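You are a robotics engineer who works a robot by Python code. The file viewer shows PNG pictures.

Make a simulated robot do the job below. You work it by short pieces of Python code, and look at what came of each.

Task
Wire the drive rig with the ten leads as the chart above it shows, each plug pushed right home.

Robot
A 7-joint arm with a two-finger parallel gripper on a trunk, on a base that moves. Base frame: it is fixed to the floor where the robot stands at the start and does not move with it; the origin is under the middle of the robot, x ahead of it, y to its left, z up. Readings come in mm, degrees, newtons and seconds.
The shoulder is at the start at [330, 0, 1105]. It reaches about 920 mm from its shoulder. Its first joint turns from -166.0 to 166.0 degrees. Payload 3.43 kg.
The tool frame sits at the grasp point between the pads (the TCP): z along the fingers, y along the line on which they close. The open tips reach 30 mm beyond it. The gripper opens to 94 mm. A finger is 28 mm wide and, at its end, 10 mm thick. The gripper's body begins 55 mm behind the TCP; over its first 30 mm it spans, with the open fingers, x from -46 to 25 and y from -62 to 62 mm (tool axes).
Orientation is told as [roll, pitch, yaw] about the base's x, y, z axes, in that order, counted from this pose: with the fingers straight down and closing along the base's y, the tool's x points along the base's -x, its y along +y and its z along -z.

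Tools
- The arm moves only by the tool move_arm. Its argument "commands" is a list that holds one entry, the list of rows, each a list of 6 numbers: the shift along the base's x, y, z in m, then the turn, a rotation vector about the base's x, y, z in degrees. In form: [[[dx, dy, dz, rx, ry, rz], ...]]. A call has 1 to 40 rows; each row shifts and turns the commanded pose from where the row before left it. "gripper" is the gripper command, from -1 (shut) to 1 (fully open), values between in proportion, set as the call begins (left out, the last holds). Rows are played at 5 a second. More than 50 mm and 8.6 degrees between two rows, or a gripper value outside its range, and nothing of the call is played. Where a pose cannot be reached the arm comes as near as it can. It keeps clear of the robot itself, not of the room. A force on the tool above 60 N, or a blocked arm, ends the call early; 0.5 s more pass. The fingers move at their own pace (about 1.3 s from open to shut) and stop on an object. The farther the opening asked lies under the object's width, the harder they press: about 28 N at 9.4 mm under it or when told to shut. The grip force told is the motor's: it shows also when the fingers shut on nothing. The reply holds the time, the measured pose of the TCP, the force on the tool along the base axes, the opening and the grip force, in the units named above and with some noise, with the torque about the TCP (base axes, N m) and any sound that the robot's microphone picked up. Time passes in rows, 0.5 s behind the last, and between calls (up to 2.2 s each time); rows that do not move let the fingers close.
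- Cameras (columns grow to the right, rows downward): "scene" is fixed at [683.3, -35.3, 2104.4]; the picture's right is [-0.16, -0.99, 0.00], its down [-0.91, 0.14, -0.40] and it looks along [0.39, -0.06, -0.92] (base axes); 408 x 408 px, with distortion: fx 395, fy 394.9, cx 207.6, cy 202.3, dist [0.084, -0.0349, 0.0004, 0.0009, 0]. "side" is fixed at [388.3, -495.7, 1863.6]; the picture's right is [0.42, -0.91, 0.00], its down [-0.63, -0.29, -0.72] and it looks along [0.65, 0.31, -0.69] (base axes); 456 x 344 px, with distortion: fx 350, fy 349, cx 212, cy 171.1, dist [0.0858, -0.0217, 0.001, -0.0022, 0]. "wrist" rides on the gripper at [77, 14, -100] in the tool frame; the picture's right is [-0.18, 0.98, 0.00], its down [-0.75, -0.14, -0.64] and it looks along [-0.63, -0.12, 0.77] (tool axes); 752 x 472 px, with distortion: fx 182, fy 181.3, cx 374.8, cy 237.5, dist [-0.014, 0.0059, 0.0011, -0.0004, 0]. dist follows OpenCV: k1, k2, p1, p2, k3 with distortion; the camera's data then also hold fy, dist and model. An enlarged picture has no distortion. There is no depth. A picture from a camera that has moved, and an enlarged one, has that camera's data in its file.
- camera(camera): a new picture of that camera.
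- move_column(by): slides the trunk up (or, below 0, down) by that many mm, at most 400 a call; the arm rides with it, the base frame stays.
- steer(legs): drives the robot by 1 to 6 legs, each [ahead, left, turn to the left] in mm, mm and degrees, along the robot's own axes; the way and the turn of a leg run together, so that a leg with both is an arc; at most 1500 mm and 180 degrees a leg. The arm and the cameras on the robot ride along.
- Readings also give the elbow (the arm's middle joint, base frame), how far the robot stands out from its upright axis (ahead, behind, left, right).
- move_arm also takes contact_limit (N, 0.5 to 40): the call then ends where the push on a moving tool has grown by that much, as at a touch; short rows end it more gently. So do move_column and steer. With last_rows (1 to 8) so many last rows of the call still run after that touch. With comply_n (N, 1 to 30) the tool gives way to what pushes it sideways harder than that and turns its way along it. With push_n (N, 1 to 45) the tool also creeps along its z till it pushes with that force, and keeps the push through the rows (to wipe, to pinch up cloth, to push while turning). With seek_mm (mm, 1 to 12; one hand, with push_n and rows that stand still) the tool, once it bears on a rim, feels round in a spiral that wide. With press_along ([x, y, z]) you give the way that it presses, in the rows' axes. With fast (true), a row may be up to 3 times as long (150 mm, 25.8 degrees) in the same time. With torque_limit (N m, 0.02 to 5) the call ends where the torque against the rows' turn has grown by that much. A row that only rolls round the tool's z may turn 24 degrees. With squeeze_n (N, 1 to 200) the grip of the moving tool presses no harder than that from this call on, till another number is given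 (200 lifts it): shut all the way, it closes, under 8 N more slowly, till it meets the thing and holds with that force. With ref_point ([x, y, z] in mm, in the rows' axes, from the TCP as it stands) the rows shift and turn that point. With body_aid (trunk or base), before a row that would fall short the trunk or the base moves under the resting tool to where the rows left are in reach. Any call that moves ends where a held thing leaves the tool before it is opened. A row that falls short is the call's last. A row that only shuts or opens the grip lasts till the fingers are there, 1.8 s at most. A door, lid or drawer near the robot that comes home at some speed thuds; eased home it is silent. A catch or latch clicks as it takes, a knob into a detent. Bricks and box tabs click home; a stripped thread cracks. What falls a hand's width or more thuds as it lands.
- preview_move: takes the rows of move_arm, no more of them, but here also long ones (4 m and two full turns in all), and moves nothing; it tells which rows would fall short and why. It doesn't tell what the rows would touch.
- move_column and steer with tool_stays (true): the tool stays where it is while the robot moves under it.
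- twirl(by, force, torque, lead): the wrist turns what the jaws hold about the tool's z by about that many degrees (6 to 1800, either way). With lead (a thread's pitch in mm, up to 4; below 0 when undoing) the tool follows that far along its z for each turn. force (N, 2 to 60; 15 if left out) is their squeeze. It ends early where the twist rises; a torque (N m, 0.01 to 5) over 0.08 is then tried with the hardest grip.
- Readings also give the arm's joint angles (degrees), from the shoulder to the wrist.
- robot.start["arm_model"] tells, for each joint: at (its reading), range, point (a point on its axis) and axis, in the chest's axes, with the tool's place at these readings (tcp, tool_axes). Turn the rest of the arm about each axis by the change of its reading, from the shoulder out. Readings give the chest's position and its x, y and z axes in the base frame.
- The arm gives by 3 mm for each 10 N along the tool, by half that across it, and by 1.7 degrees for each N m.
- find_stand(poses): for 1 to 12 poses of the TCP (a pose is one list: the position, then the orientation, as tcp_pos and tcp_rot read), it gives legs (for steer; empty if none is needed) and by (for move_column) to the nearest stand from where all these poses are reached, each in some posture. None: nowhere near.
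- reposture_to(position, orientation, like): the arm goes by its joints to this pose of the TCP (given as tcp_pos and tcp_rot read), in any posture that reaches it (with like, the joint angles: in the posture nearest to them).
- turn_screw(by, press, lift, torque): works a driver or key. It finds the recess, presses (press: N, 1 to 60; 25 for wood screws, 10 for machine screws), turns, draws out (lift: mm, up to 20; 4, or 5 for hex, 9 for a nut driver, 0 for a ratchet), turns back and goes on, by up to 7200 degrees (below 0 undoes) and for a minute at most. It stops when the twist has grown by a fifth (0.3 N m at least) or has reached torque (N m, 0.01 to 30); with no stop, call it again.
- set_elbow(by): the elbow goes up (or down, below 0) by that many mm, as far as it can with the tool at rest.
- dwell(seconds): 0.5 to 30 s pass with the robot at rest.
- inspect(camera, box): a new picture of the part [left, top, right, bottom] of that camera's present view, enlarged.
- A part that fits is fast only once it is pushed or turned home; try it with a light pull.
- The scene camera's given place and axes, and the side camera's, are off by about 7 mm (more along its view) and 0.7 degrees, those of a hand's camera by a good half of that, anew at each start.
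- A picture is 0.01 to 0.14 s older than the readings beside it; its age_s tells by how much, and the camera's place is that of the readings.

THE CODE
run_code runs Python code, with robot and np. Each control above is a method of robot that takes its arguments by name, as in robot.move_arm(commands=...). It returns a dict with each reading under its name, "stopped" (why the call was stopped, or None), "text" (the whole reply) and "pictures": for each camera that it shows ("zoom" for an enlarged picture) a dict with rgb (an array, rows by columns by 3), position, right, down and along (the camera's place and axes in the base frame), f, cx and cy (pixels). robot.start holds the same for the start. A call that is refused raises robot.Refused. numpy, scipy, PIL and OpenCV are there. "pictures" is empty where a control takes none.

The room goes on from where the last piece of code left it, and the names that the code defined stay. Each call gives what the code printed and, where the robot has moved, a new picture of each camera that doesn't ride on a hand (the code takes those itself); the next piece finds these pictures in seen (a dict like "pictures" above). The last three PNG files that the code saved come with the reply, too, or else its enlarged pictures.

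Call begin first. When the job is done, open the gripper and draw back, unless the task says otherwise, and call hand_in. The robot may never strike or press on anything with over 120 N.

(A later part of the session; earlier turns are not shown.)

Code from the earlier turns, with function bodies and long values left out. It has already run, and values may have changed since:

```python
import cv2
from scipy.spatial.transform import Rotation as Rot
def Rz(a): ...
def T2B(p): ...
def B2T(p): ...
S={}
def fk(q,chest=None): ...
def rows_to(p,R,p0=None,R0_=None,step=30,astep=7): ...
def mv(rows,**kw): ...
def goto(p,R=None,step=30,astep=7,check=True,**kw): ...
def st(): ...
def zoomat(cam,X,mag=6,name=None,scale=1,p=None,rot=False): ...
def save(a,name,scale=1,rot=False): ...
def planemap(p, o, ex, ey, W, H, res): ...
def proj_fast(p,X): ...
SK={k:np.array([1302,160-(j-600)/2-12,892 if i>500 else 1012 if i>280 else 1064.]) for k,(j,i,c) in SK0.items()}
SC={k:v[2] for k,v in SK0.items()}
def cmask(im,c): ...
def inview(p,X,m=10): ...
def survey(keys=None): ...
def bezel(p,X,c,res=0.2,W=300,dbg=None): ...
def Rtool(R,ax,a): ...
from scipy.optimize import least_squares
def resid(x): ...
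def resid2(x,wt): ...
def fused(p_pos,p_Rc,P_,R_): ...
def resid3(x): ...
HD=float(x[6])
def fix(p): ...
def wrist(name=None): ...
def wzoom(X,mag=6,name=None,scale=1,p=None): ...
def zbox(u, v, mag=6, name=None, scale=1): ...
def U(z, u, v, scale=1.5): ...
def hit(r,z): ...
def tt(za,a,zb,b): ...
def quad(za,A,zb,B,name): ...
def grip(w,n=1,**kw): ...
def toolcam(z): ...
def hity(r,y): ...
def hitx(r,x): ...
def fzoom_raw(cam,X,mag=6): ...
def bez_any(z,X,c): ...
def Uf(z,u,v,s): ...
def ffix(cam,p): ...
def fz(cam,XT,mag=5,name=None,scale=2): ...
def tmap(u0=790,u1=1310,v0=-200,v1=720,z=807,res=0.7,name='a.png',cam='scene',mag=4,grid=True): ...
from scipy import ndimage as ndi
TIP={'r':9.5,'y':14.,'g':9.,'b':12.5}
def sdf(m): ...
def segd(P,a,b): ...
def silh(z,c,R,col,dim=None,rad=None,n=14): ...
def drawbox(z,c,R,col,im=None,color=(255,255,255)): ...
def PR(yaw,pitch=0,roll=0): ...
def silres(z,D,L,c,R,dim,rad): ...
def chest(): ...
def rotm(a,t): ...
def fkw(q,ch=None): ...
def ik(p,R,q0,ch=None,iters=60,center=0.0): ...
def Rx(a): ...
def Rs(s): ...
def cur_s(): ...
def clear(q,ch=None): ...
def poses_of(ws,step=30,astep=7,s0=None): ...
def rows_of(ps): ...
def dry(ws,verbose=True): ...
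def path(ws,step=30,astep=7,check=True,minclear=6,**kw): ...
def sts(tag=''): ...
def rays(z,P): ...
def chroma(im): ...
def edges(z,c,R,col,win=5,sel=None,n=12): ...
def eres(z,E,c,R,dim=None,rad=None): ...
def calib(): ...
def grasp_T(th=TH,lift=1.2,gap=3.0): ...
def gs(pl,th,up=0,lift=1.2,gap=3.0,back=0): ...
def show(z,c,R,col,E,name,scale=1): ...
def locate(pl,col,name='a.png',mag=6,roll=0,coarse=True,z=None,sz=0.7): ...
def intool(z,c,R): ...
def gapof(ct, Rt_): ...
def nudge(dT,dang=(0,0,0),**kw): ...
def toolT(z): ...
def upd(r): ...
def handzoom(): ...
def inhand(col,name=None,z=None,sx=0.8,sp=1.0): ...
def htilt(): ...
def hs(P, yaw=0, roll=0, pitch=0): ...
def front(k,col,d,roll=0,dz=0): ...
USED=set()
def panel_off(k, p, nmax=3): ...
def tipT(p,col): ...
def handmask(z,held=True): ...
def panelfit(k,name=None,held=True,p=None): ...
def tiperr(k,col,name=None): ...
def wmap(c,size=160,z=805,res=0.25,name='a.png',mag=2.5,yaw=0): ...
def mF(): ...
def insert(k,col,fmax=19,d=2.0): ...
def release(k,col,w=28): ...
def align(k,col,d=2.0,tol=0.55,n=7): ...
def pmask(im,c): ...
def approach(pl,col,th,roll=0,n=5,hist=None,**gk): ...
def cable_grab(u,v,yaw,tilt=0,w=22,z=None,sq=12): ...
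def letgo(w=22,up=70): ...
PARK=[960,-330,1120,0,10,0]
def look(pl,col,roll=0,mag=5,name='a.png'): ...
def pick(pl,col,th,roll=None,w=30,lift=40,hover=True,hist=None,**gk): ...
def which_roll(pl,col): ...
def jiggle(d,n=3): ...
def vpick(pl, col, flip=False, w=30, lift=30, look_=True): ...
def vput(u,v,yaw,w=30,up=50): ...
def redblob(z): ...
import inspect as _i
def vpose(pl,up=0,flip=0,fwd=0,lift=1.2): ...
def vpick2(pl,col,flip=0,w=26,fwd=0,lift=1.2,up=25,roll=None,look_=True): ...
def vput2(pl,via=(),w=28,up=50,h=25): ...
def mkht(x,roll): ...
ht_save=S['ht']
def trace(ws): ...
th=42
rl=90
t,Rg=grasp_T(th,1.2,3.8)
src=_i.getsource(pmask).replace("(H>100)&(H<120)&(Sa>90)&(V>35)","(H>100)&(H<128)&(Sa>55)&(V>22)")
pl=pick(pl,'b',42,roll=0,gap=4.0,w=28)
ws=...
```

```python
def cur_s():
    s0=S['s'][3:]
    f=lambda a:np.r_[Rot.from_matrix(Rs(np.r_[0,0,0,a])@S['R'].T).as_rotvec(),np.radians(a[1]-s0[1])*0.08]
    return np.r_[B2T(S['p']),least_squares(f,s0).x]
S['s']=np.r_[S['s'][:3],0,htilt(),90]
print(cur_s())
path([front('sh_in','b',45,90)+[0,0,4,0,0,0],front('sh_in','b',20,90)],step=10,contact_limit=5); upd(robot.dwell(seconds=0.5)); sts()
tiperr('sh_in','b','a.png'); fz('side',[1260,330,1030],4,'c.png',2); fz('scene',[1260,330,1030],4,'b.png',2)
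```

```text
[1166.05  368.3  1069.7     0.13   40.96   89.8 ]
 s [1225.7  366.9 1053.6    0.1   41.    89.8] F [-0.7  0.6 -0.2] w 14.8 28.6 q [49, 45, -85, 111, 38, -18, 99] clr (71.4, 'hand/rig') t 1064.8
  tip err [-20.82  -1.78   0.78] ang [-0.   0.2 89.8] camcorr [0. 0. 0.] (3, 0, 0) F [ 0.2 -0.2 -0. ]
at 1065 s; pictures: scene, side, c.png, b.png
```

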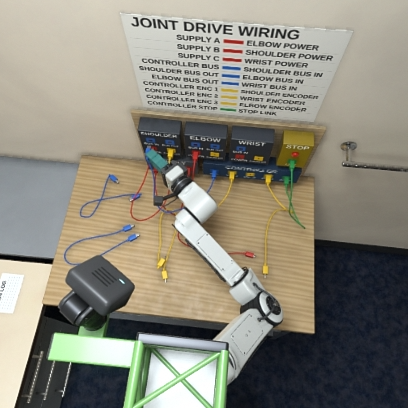

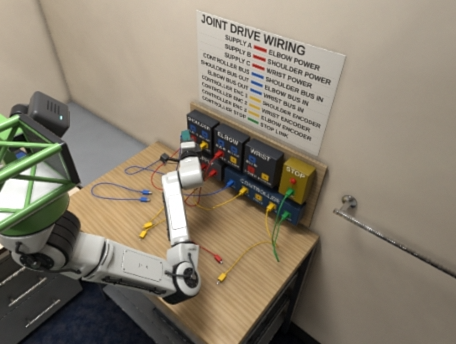

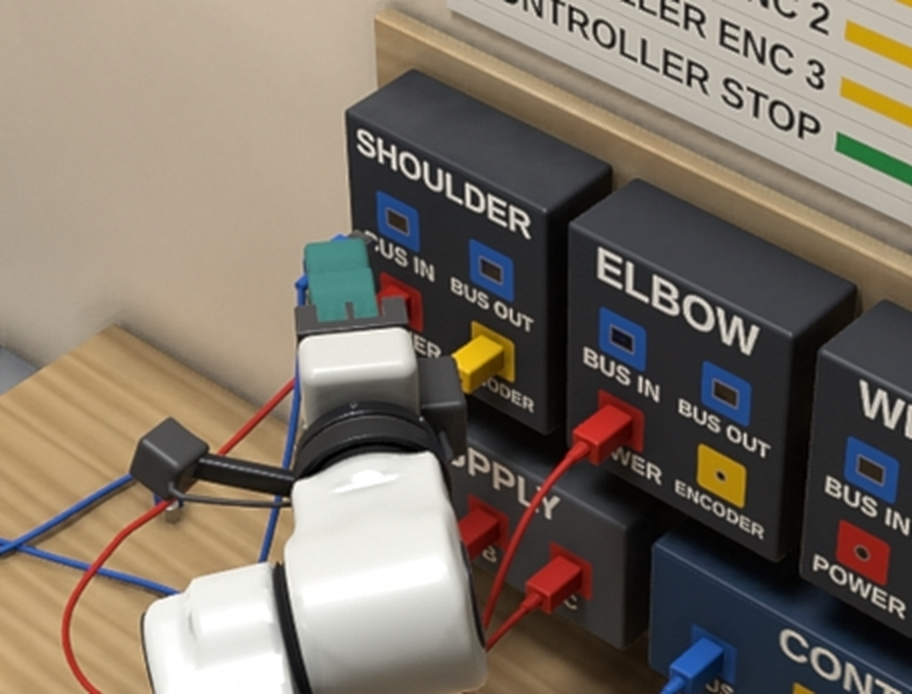

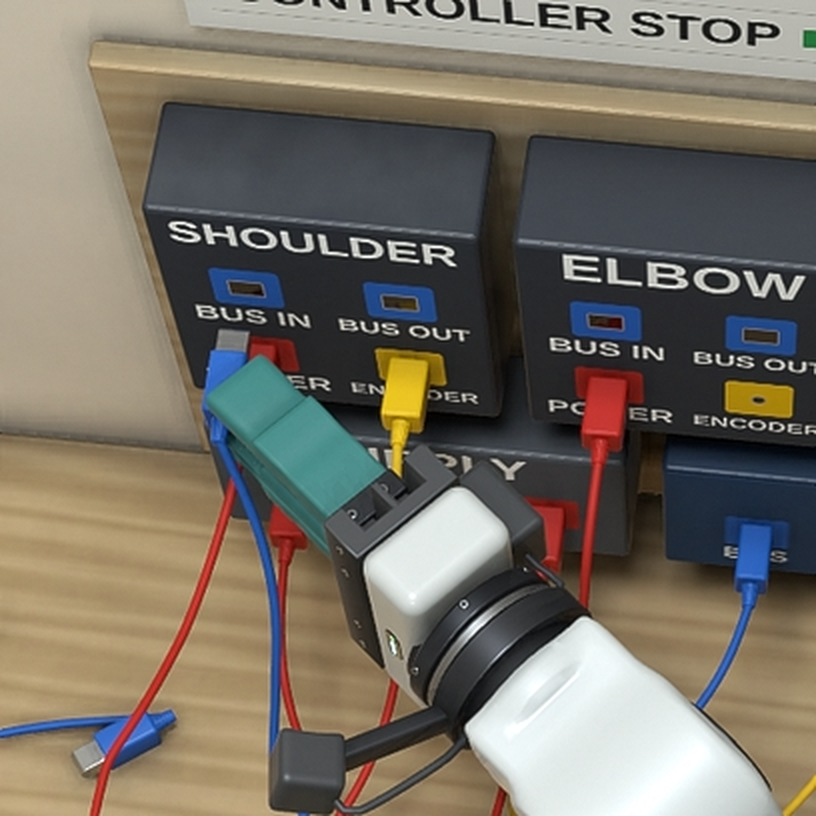

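```python
def panelfit(k,name=None,held=True,p=None):
    p=p or wrist(); rolled=abs(S['s'][5])>45; obs=[]; t=np.arange(-4,4.01,0.1); ims=[]
    views=[(SK[k],2.6,lambda j:np.linalg.norm(SK[j]-SK[k])<=140)]
    if rolled: views=[(SK[k]+[0,0,-25],3.5,lambda j:np.linalg.norm(SK[j]-SK[k])<=140),(np.r_[SK[k][0],SK[k][1]-15,900],4.5,lambda j:SK[j][2]<900 and abs(SK[j][1]-SK[k][1])<130)]
    for C,mag,use in views:
        z=wzoom(T2B(C),mag,p=p); hm=handmask(z,held).astype(np.uint8).copy(); F=chroma(z['rgb']); H,W=hm.shape; n0=len(obs)
        for j in USED:
            if np.linalg.norm(SK[j]-SK[k])>260: continue
            B=np.array([[a,b,c] for a in(0,-38) for b in(-9.2,9.2) for c in(-9.2,9.2)])+SK[j]
            if ((B@Rz(HD).T-z['position'])@np.array(z['along'])).min()<10: continue
            Q=proj_fast(z,B@Rz(HD).T)
            if np.abs(Q).max()<5000: cv2.fillConvexPoly(hm,cv2.convexHull(np.round(Q).astype(np.int32)),1)
        hm=hm>0; G=cv2.GaussianBlur(z['rgb'],(0,0),0.8)
        for j in SK:
            if not use(j): continue
            M=cmask(G,SC[j]).astype(np.float32)
            for ax,half,oth in((1,13.65,10.5),(2,12.65,11.5)):
                for sg in(1,-1):
                    for a in np.linspace(-oth,oth,12):
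                        X=np.tile(SK[j],(len(t),1)); X[:,ax]+=sg*(half+t); X[:,3-ax]+=a
                        Q=proj_fast(z,X@Rz(HD).T)
                        if Q.min()<1 or Q[:,0].max()>W-2 or Q[:,1].max()>H-2: continue
                        m=ndi.map_coordinates(M,[Q[:,1],Q[:,0]],order=1)>.5
                        tr=np.where(m[:-1]&~m[1:])[0]; tr=tr[(tr>=12)&(tr<len(t)-13)]
                        if len(tr)!=1: continue
                        i=tr[0]; Qi=np.round(Q[i-10:i+12]).astype(int)
                        if hm[Qi[:,1],Qi[:,0]].any(): continue
                        pr=np.array([ndi.map_coordinates(F[...,c_],[Q[i-10:i+12,1],Q[i-10:i+12,0]],order=1) for c_ in range(3)]).T
                        di=pr[-1]-pr[0]
                        if di@di<300: continue
                        te=t[i-10]+0.1*((1-np.clip((pr-pr[0])@di/(di@di),0,1)).sum()-.5)
                        Xo=X[0].copy(); Xo[ax]=SK[j][ax]+sg*(half+te)
                        obs.append((Xo,ax,SK[j][ax]+sg*half))
        ims.append((z,n0,len(obs)))
    x=np.zeros(3); g=np.zeros(len(obs),bool); ax=np.array([a[1] for a in obs]); Xo=np.array([a[0] for a in obs]).reshape(-1,3)
    if len(obs)>=6:
        o=B2T(z['position']); tv=np.array([a[2] for a in obs]); d=Xo-o; ii=np.arange(len(ax))
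        def res(x):
            oo=o+x; Y=oo+d*((Xo[:,0]-oo[0])/d[:,0])[:,None]; return Y[ii,ax]-tv
        for fs in(1,0.3,0.12):
            x=least_squares(lambda x:np.r_[np.sign(res(x))*np.sqrt(np.log1p((res(x)/fs)**2))*0.7,x/[0.7,1,1]],x).x
        g=np.abs(res(x))<0.25
    if name:
        out=[]
        for z,a,b in ims:
            im=z['rgb'].copy()
            if b>a:
                for q,gg in zip(proj_fast(z,Xo[a:b]@Rz(HD).T),g[a:b]): cv2.circle(im,tuple(np.round(q).astype(int)),1,(0,255,255) if gg else (255,0,255),-1)
            out.append(im)
        save(np.vstack(out),name,1,True)
    return x,(len(obs),int((g&(ax==1)).sum()),int((g&(ax==2)).sum()))
tiperr('sh_in','b','a.png')
```

```text
tip err [-21.02  -0.26   0.81] ang [-0.   0.2 89.8] camcorr [-0.2   1.51  0.03] (27, 13, 14) F [ 0.2 -0.2 -0. ]
at 1065 s; pictures: a.png
```

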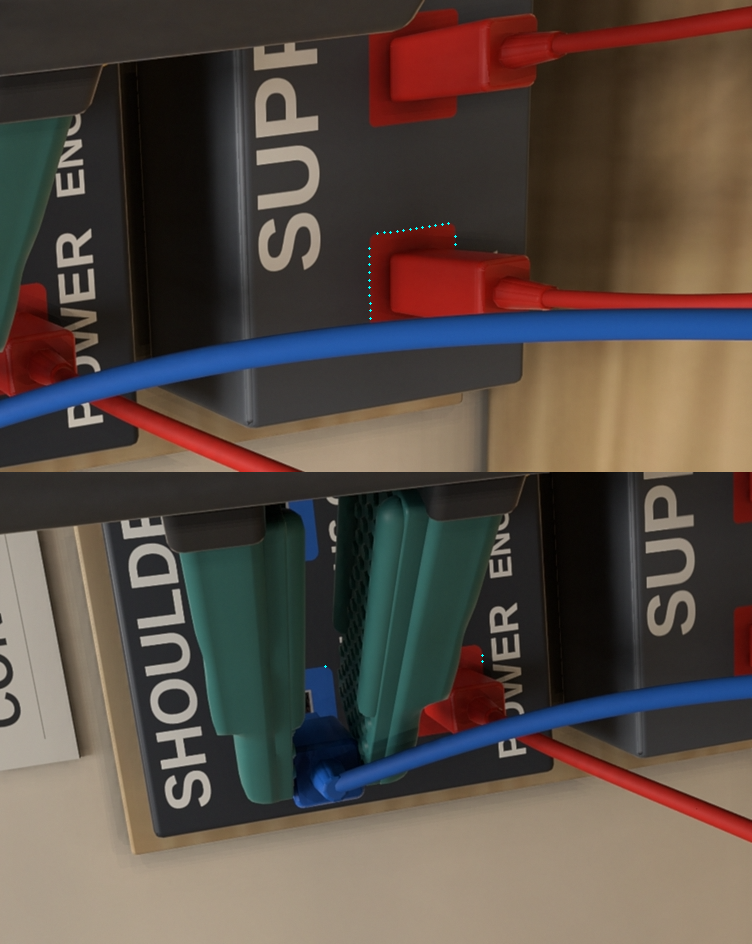

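```python
ok=insert('sh_in','b'); print(ok); sts()
fz('scene',[1270,370,1030],6,'b.png',2)
```

```text
tip err [-21.02  -0.26   0.81] ang [-0.   0.2 89.8] camcorr [-0.2   1.51  0.03] (27, 13, 14) F [ 0.2 -0.2 -0. ]
  tip err [-3.78 -0.89 -0.85] ang [-0.   0.2 89.8] camcorr [-0.23  0.73 -0.09] (36, 21, 15) F [ 0.4 -0.4 -0.4]
  tip err [-2.77  0.26  0.04] ang [ 0.   0.2 89.8] camcorr [-0.43  0.84  0.21] (37, 21, 16) F [-0.1 -0.  -0.3]
  tip err [-0.76  1.6   0.85] ang [-0.   0.2 89.8] camcorr [ 0.17  1.46 -0.04] (41, 23, 17) F [ 0.2  0.1 -0.4]
  tip err [-0.67  1.66  0.67] ang [ 0.3  0.2 89.9] camcorr [-0.3   1.33 -0.08] (41, 24, 16) F [-5.5 -1.4  0.6]
  tip err [-0.44  2.27  0.77] ang [ 0.6  0.2 89.8] camcorr [ 0.08  1.01 -0.15] (40, 23, 17) F [-11.5  -2.1  -0.9]
snapped False depth -0.4 of 12.5
False
 s [1245.8  370.  1053.7    0.7   41.    89.7] F [-12.1  -2.4   0.4] w 14.8 28.5 q [47, 48, -85, 106, 40, -14, 100] clr (50.1, 'hand/rig') t 1070.5
at 1071 s; pictures: scene, side, a.png, b.png
```

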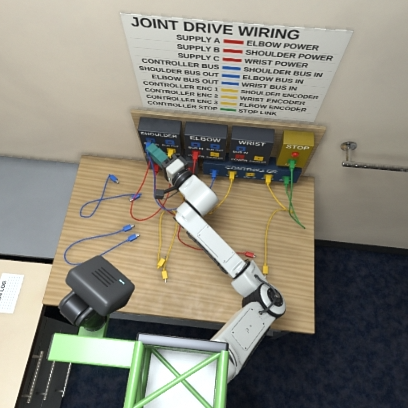

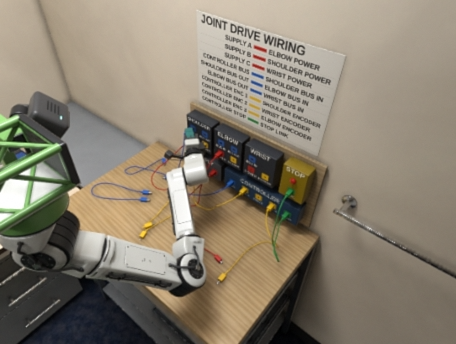

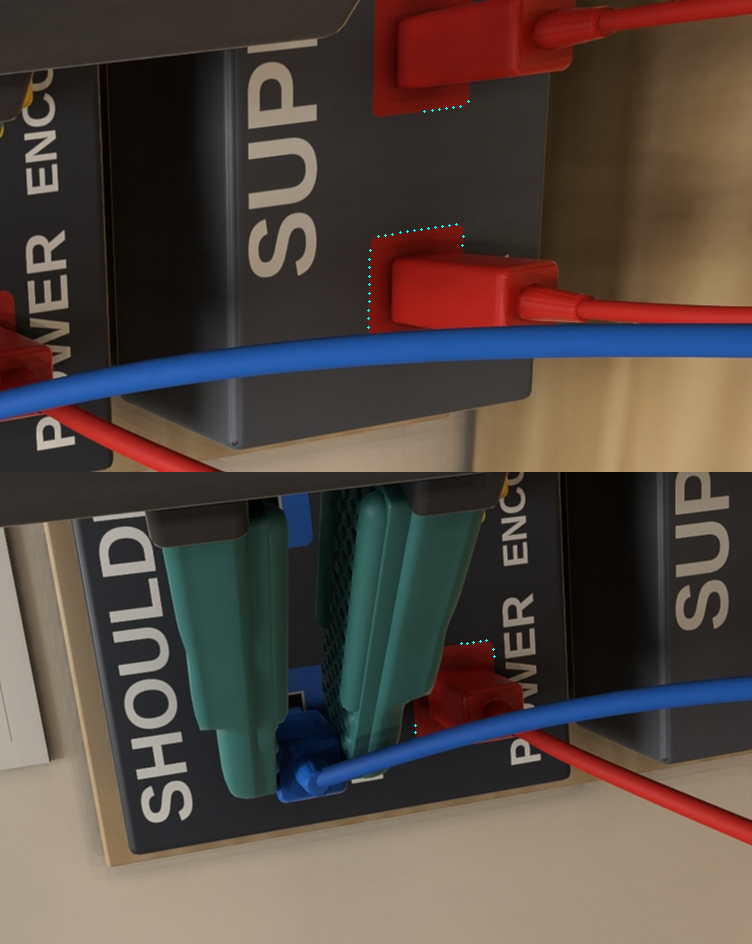

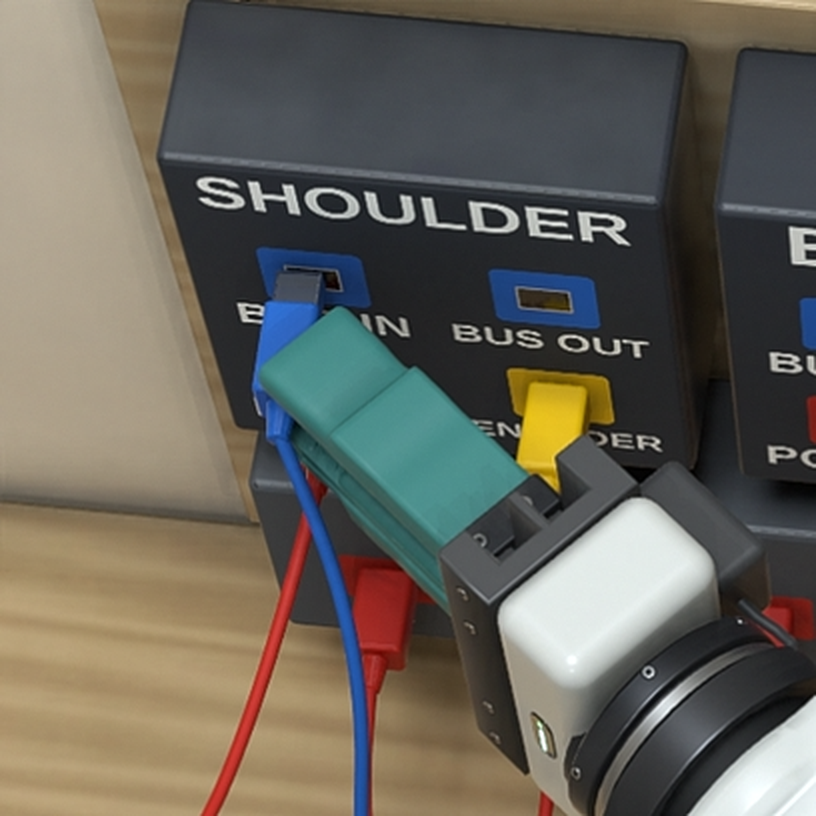

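```python
nudge([-4.5,-1.0,0],step=2); nudge([0,-2.0,-0.5],step=2); 
print(S['ht'][0],htilt()); inhand('b','c.png')
tiperr('sh_in','b','a.png')
def topcheck(k,col,name='b.png',cam='scene'):
    z=fz(cam,SK[k]+[-10,0,0],6); im=z['rgb']
    q=proj_fast(z,T2B(SK[k]+[-12,0,0])[None])[0]; x0,y0=int(q[0]-60),int(q[1]-60)
    c=cv2.resize(im[max(y0,0):y0+120,max(x0,0):x0+120],None,fx=6,fy=6,interpolation=cv2.INTER_CUBIC)
    save(c,name); return z
topcheck('sh_in','b');
```

```text
[ 2.07  0.16 34.55] 40.83690562847326
inhand [ 2.13  0.18 34.6  40.  ] d [ 0.06  0.18  0.05 -0.84] n 41 good 30 gap 3.55
  tip err [-0.59 -2.09  0.24] ang [ 0.1  0.2 89.8] camcorr [-0.15 -0.18  0.01] (42, 25, 17) F [-0.4  0.5 -0.1]
at 1073 s; pictures: scene, side, c.png, a.png, b.png
```

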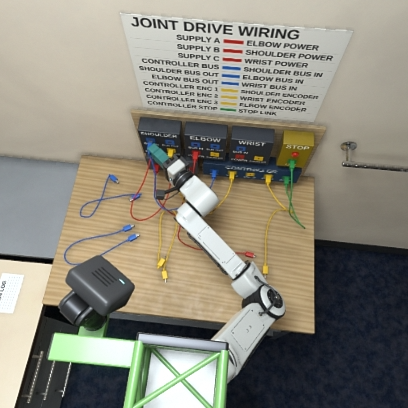

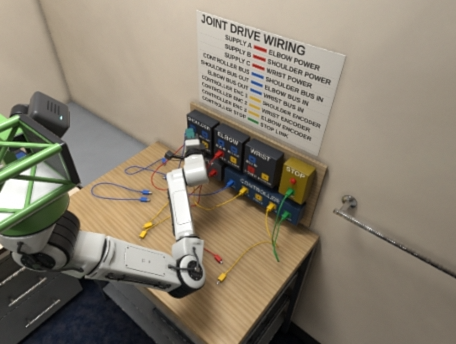

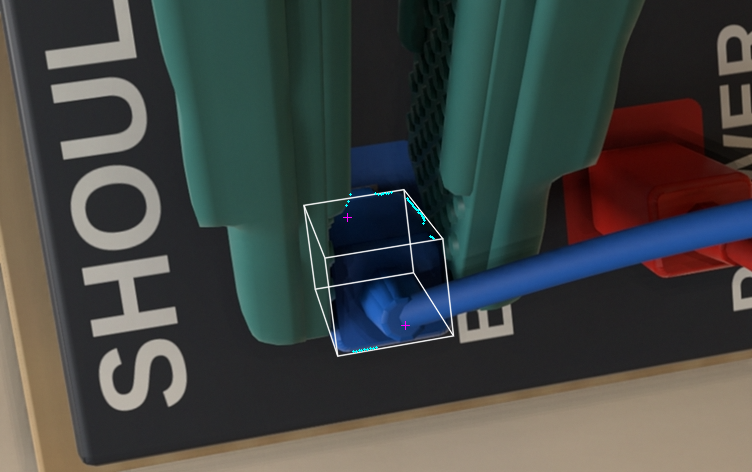

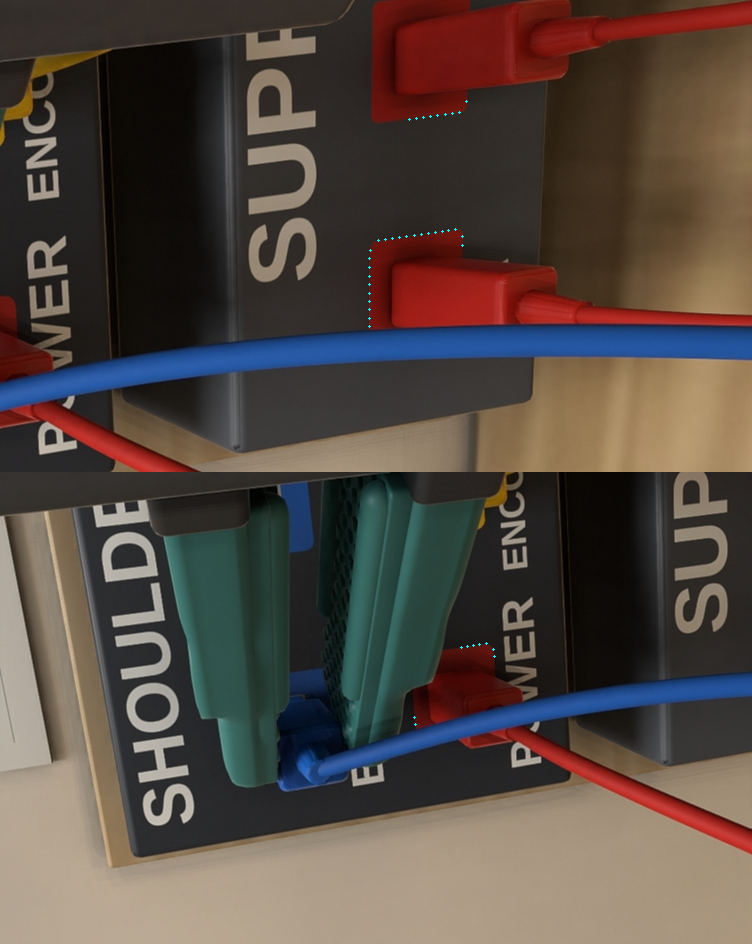

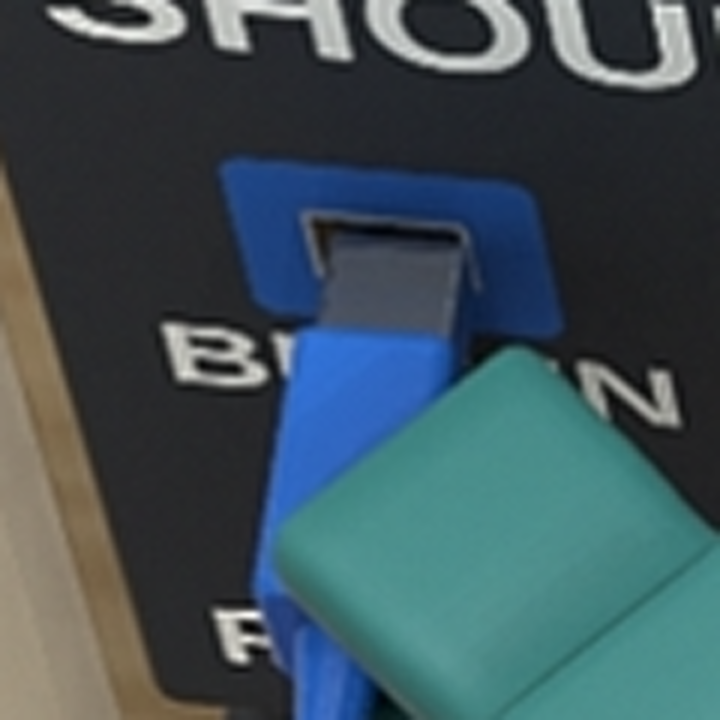

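```python
def tiperr(k,col,name=None):
    p=wrist(); t,R=tipT(p,col); x,n=panelfit(k,name,p=p); e=t+x-SK[k]+S.get('bias',0)
    ang=np.degrees([np.arctan2(R[1,0],R[0,0]),np.arcsin(R[2,0]),np.arctan2(R[2,1],R[2,2])])
    print('  tip err',e,'ang',ang.round(1),'camcorr',x,n,'F',mF().round(1))
    return e,ang
def insert(k,col,fmax=19,d=2.0,aligned=False):
    e=align(k,col,d) if not aligned else tiperr(k,col,'a.png')[0]
    if np.linalg.norm(e[1:])>1.3: raise RuntimeError('not aligned')
    snapped=False; tries=0
    for i in range(24):
        F=mF(); lat=np.where(np.abs(F[1:])>1.0,F[1:]*0.12,0); du=2.5 if F[0]>-12 else 1.8
        if e[0]<1.0:
            lat=-0.7*e[1:]*(np.abs(e[1:])>0.35)
            if F[0]<-3.5:
                tries+=1
                if tries>3: break
                du=-2.5; print('  rim: back off')
            elif np.linalg.norm(e[1:])>1.1: du=0
        r=nudge([du,*lat],step=1.3,contact_limit=10,rest=3)
        snapped|='snap' in r['text'] or 'click' in r['text']
        e,ang=tiperr(k,col,'a.png'); F=mF()
        if F[0]<-fmax: break
    print('snapped',snapped,'depth',round(e[0],1),'of',TIP[col])
    return snapped and e[0]>TIP[col]-2.5
S['bias']=np.array([0,1.2,0])
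ok=insert('sh_in','b',aligned=True); print(ok); sts()
topcheck('sh_in','b'); fz('side',[1270,350,1030],5,'c.png',2);
```

```text
tip err [-0.59 -0.89  0.23] ang [ 0.1  0.2 89.8] camcorr [-0.14 -0.18  0.  ] (42, 25, 17) F [-0.4  0.5 -0.1]
  tip err [1.2  0.14 0.09] ang [ 0.1  0.4 89.9] camcorr [ 0.53  1.32 -0.45] (43, 26, 15) F [-1.4  0.8  1.2]
  tip err [4.33 0.19 0.  ] ang [ 0.3  0.3 89.9] camcorr [ 0.52  1.46 -0.09] (46, 28, 17) F [-3.4  1.5  1.1]
  tip err [5.91 0.25 0.  ] ang [ 0.1  0.1 89.9] camcorr [-1.24  0.97 -0.08] (47, 28, 17) F [-4.3 -0.2  0.1]
  tip err [ 6.9   0.54 -0.01] ang [ 0.4  0.1 89.8] camcorr [-0.22  0.72  0.13] (49, 31, 18) F [-7.4 -0.4 -0.4]
  tip err [8.02 0.6  0.06] ang [ 0.6 -0.1 89.7] camcorr [0.1  1.53 0.17] (50, 31, 17) F [-11.2  -1.3  -2.3]
  >> heard: snap
  tip err [11.32  0.78 -0.08] ang [ 0.4  0.  89.8] camcorr [-0.91  0.2  -0.13] (54, 32, 18) F [-9.2 -2.2 -0.4]
  tip err [11.95  0.74  0.04] ang [ 0.6  0.1 89.8] camcorr [-0.58  0.59 -0.87] (57, 33, 19) F [-12.4  -1.3  -0.7]
  tip err [12.2   0.82 -0.  ] ang [ 0.9  0.  89.8] camcorr [-0.62  0.67 -0.62] (55, 32, 20) F [-17.3  -1.7  -0.9]
  tip err [12.4   1.18  0.02] ang [ 1.2  0.2 90. ] camcorr [ 0.08  0.49 -0.36] (55, 35, 20) F [-24.7  -2.7   1.3]
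snapped True depth 12.4 of 12.5
True
 s [1259.4  366.6 1052.5    1.2   40.8   90. ] F [-24.1  -2.8   1. ] w 14.8 28.5 q [46, 52, -86, 103, 43, -11, 99] clr (36.8, 'hand/rig') t 1083.4
at 1083 s; pictures: scene, side, a.png, b.png, c.png
```

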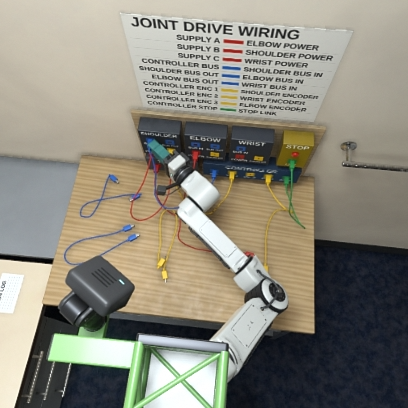

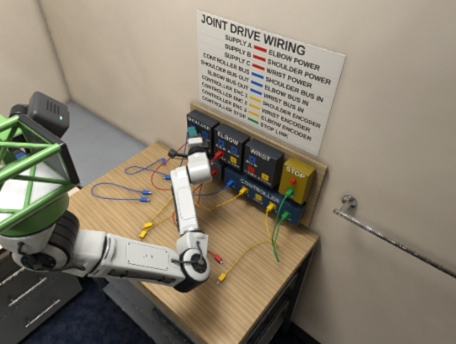

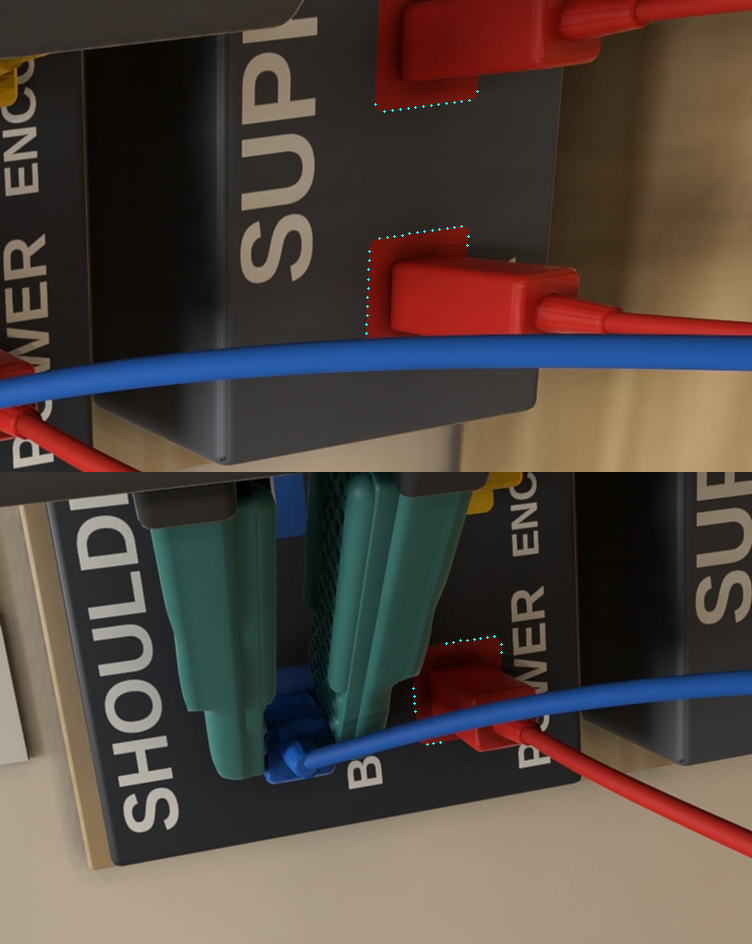

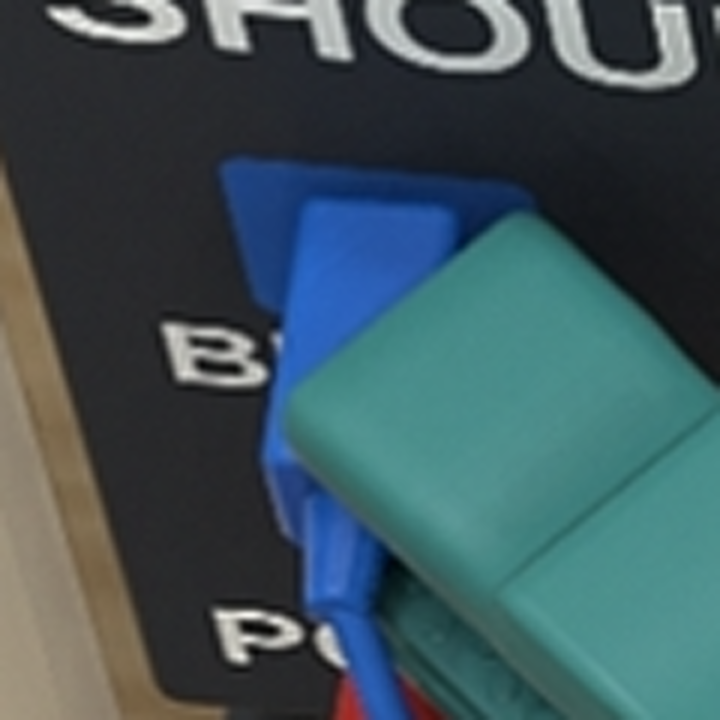

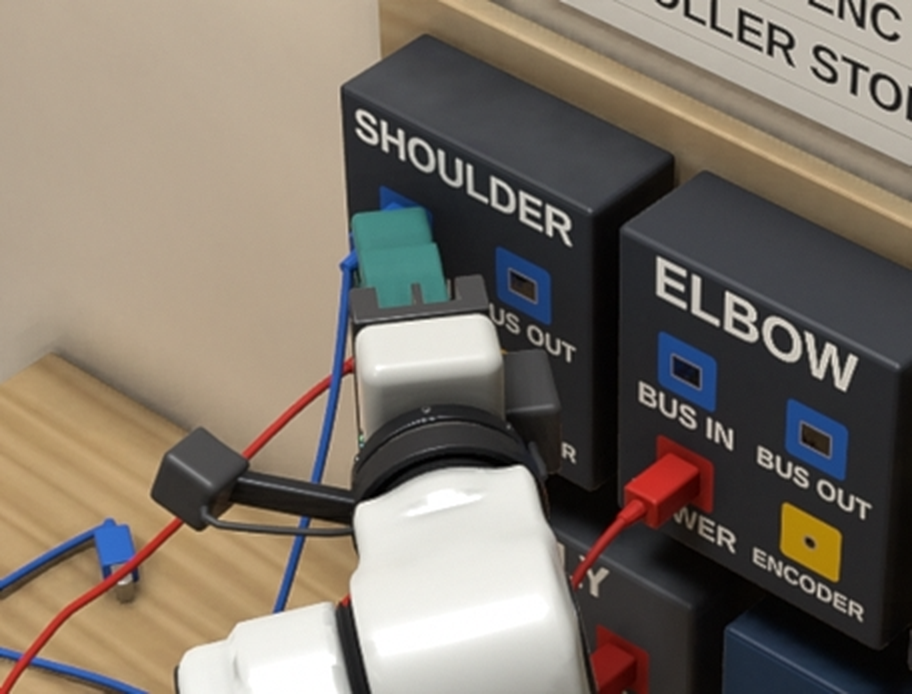

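```python
release('sh_in','b',w=26); S['bias']=0
s=cur_s(); ws=[s+[-35,-25,8,0,0,0],[1150,280,1110,0,41,70],[1120,150,1150,0,25,10],PARK]
trace(ws); path(ws[:2],step=18,contact_limit=6); sts(); path(ws[2:]); tmap()
```

```text
[1203, 322, 1060, 0, 41, 90] [60, 48, -91, 117, 44, -17, 96] 0.0 (76.0, 'hand/rig')
[1150, 280, 1110, 0, 41, 70] [67, 60, -90, 132, 44, -37, 99] 0.0 (106.8, 'hand/rig')
[1120, 150, 1150, 0, 25, 10] [67, 97, -79, 130, 84, -75, 68] 0.0 (149.7, 'hand/rig')
[960, -330, 1120, 0, 10, 0] [96, 94, -80, 86, 95, -90, -9] 0.0 (195.7, 'hand/rig')
 s [1151.6  280.7 1112.8    0.5   41.6   70. ] F [ 0.5 -0.3  0. ] w 25.8 0.0 q [67, 64, -93, 132, 41, -33, 104] clr (147.0, 'hand/rig') t 1097.9
at 1103 s; pictures: scene, side, b.png, a.png
```

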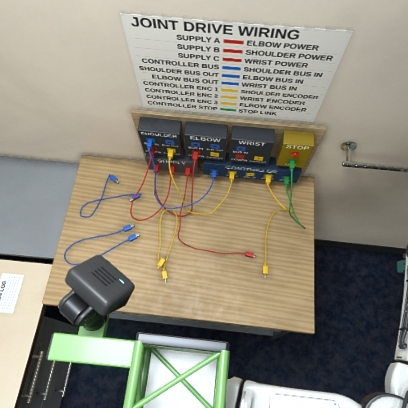

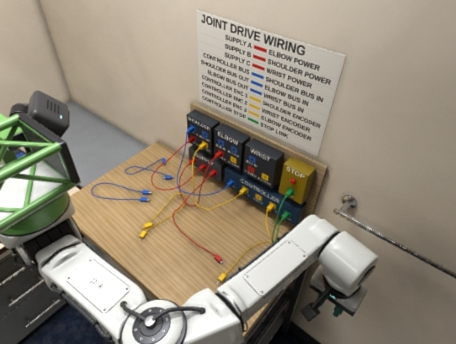

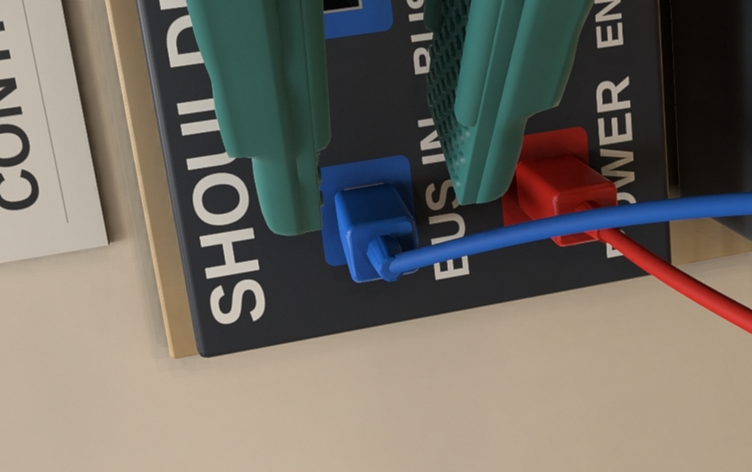

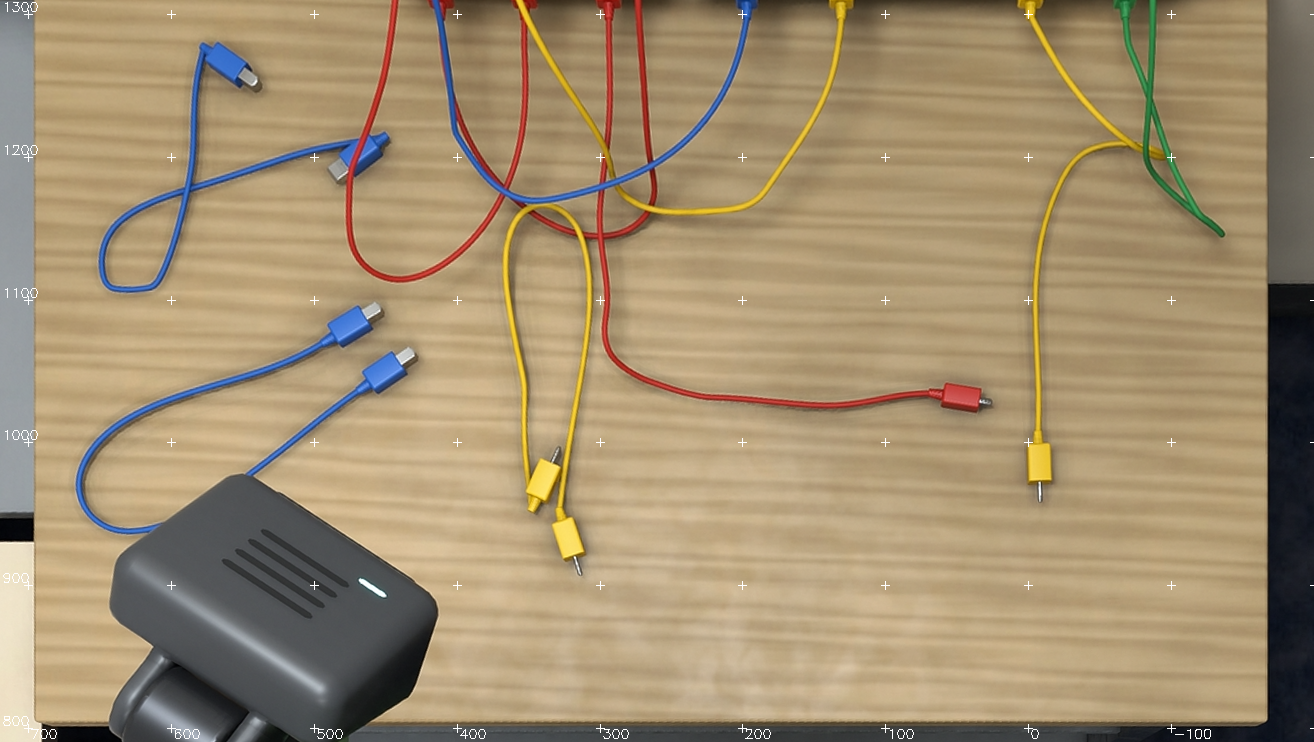

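```python
pl=np.array([933,322.5,198.])
path([[1020,100,1080,90,10,0],[960,300,1000,190,25,0],gs(pl,33,100)])
pl=pick(pl,'y',33,roll=0,gap=4.0)
ws=[hs([930,300,930],190),hs([960,250,1020],150),hs([1020,180,1040],80),hs([1090,110,1010],10),hs([1170,72,930],0)]
dry(ws+[front('e2','y',0)])
```

```text
look [933.3  321.68 198.62 807.27] [0.1, 62.0, 0.049] -> [932.92 321.62]
look [934.85 322.25 198.48 807.51] [0.13, 62.0, 0.06] -> [933.97 322.06]
plug [936.49 321.32 198.55 807.27] [0.13, 63.0, 0.048] gap/lift/y [5.35, 10.48, -2.1] corr [-2.03  1.6  -9.28] 0.0
plug [935.45 321.98 198.56 807.95] [0.12, 62.0, 0.052] gap/lift/y [5.56, 1.48, -0.65] corr [-1.74  0.13 -0.28] 0.0
plug [936.36 322.61 198.62 808.24] [0.1, 63.0, 0.049] gap/lift/y [4.55, 2.45, -0.35] corr [-0.69  0.18 -1.25] 0.0
plug [936.45 322.14 198.68 807.86] [0.12, 63.0, 0.073] gap/lift/y [3.95, 1.09, -0.11] corr [-0.04  0.14  0.11] 0.1
closed s [951.9 327.4 834.4 198.5  33.    0.1] F [ 0.1 -0.3  0.3] w 14.7 28.0 q [29, 73, -108, 111, 98, -93, -113] clr (51.8, 'hand/table') t 1120.2
inhand [-0.92  0.2  33.18 31.63] d [ 0.22  0.2  -0.08 -1.37] n 51 good 46 gap 3.49
dry: q [59, 72, -99, 101, 47, -63, 51] err 0.0 clear (37.1, 'hand/rig') | every row is in reach
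at 1122 s; pictures: scene, side, a.png, b.png
```

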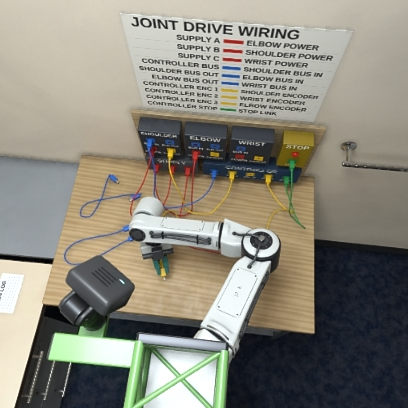

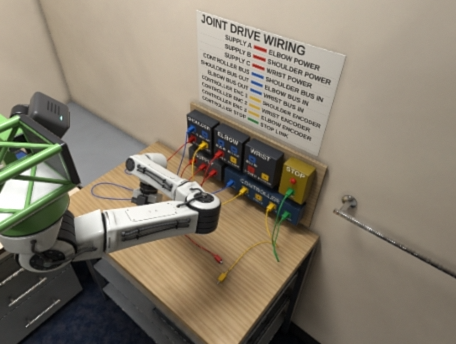

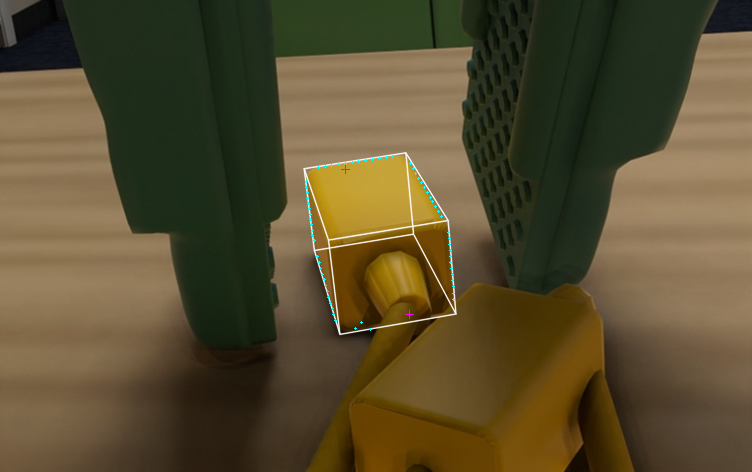

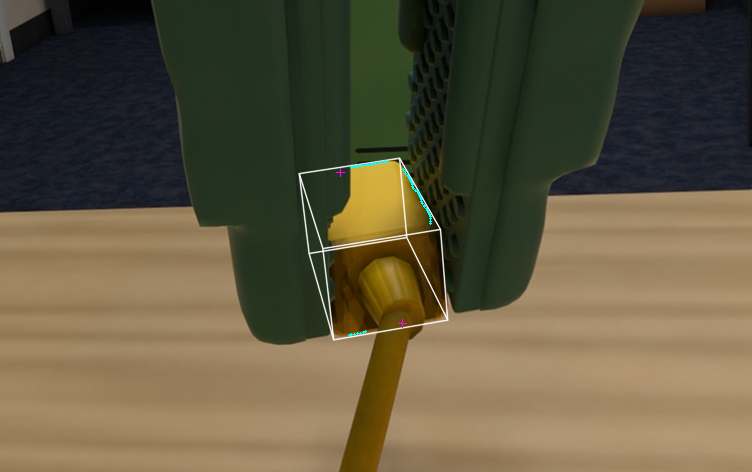

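```python
path(ws,step=22,astep=6); upd(robot.dwell(seconds=0.5)); sts()
S['ht']=inhand('y','b.png')
path([hs([1225,70,895],0)],step=14,contact_limit=6); path([front('e2','y',20)],step=10,contact_limit=6); upd(robot.dwell(seconds=0.5))
ok=insert('e2','y'); print(ok)
if ok:
    release('e2','y'); s=cur_s(); path([s+[-70,0,70,0,0,0],[1080,-50,1100,0,15,0],PARK]); tmap()
```

```text
s [1149.2   68.5  959.7   -0.    31.6   -0.2] F [0.6 0.4 0.4] w 14.7 27.5 q [72, 83, -106, 124, 47, -64, 64] clr (134.9, 'hand/rig') t 1131.7
inhand [-0.96  0.17 33.39 31.57] d [-0.03  0.17  0.2  -0.06] n 46 good 31 gap 3.61
  tip err [-19.7   -0.41   0.93] ang [-0.  -0.1  0.3] camcorr [-0.26 -0.24 -0.  ] (91, 45, 46) F [0.  0.2 0.2]
  tip err [-2.16  1.09 -0.47] ang [-0.1 -0.1  0.3] camcorr [ 0.58 -0.57  0.02] (99, 46, 52) F [-0.1  0.2  0. ]
  tip err [-1.98 -0.14  0.04] ang [-0.1 -0.1  0.3] camcorr [ 1.17 -0.99  0.43] (98, 43, 50) F [ 0.1  0.1 -0.4]
  tip err [-0.18  0.34  0.42] ang [-0.1 -0.1  0.3] camcorr [ 0.14 -0.25 -0.25] (98, 46, 52) F [ 0.1  0.3 -0.2]
  tip err [1.64 0.23 0.64] ang [-0.1 -0.1  0.3] camcorr [-0.45 -0.09  0.  ] (99, 48, 50) F [0.1 0.  0.3]
  tip err [ 3.74 -0.08  0.87] ang [-0.2 -0.   0.3] camcorr [0.09 0.68 0.5 ] (100, 48, 52) F [-2.6 -0.2  1.9]
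  tip err [ 5.87 -0.04  0.87] ang [-0.2 -0.2  0.3] camcorr [ 0.76 -0.09  0.08] (103, 51, 52) F [-3.2 -0.8  1.1]
  tip err [ 7.99 -0.08  0.82] ang [-0.2 -0.3  0.3] camcorr [0.19 0.13 0.1 ] (104, 53, 51) F [-5.4 -0.5  2. ]
  tip err [ 9.75 -0.05  0.82] ang [-0.1 -0.5  0.3] camcorr [ 0.63 -0.16 -0.26] (104, 54, 50) F [-10.    0.1   2.1]
  tip err [10.4  -0.03  0.79] ang [-0.1 -0.6  0.2] camcorr [-0.29  0.54 -0.46] (104, 55, 49) F [-12.5  -0.1   2.4]
  >> heard: snap
  tip err [14.07 -0.06  0.66] ang [-0.2 -0.7  0.2] camcorr [-0.79 -0.46 -0.1 ] (101, 54, 46) F [-9.8 -0.5 -0.1]
  tip err [14.12 -0.08  0.66] ang [-0.2 -0.7  0.3] camcorr [-0.8  -0.58 -0.09] (101, 54, 45) F [-15.8  -0.8   2.4]
  tip err [14.2   0.04  0.43] ang [-0.3 -1.1  0.2] camcorr [-0.2  -0.15 -0.01] (102, 55, 47) F [-21.3  -1.1   3.6]
snapped True depth 14.2 of 14.0
True
at 1162 s; pictures: scene, side, b.png, a.png
```

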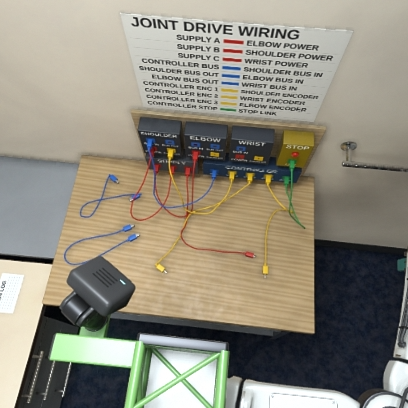

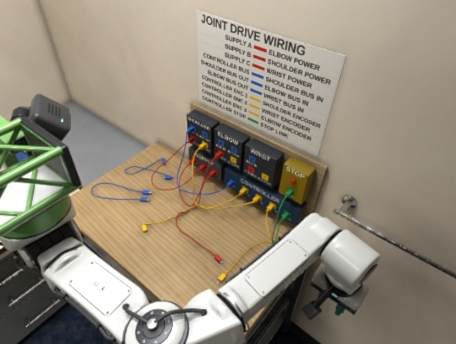

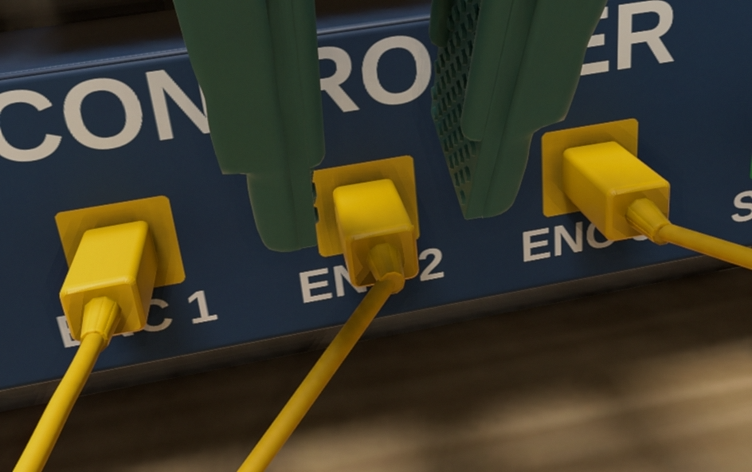

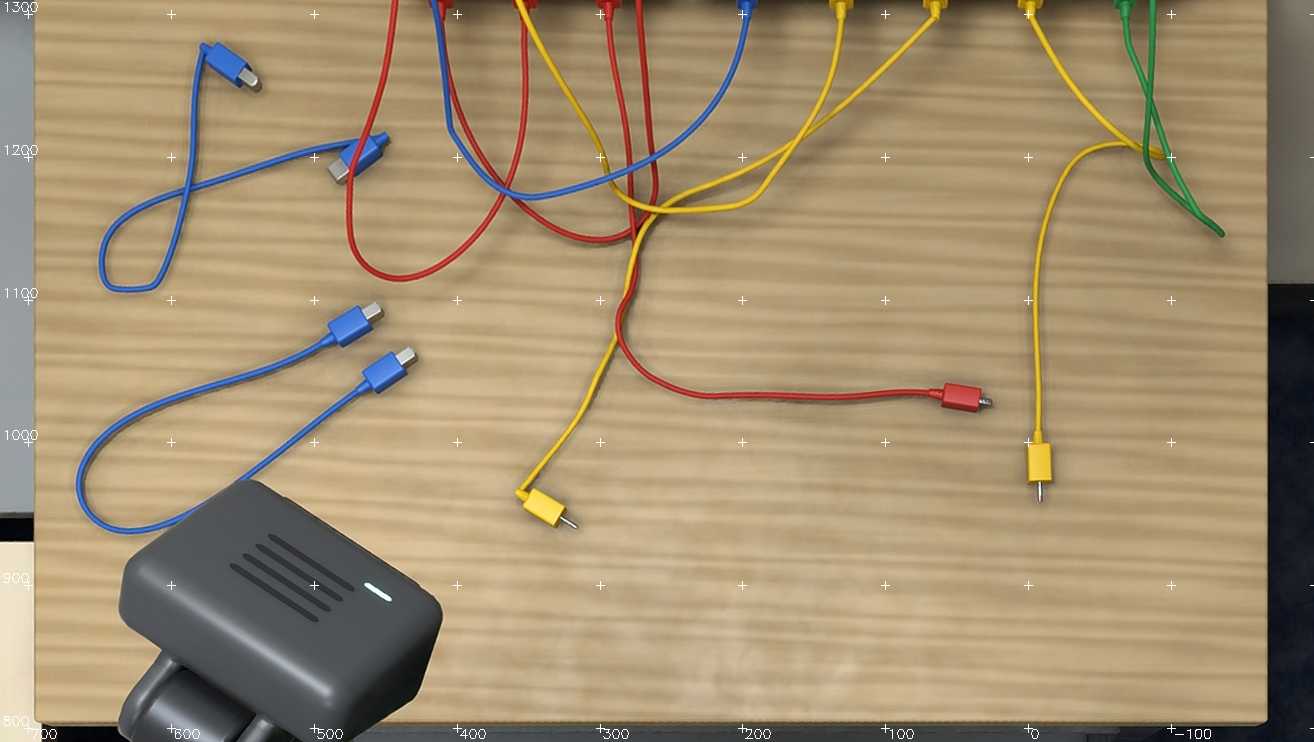

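```python
tmap(1020,1260,110,370,res=0.3,mag=6,name='a.png',grid=False)
fz('side',[1140,250,820],6,'b.png',2)
fz('side',[1200,180,840],4,'c.png',2);
```

```text
at 1162 s; pictures: a.png, b.png, c.png
```

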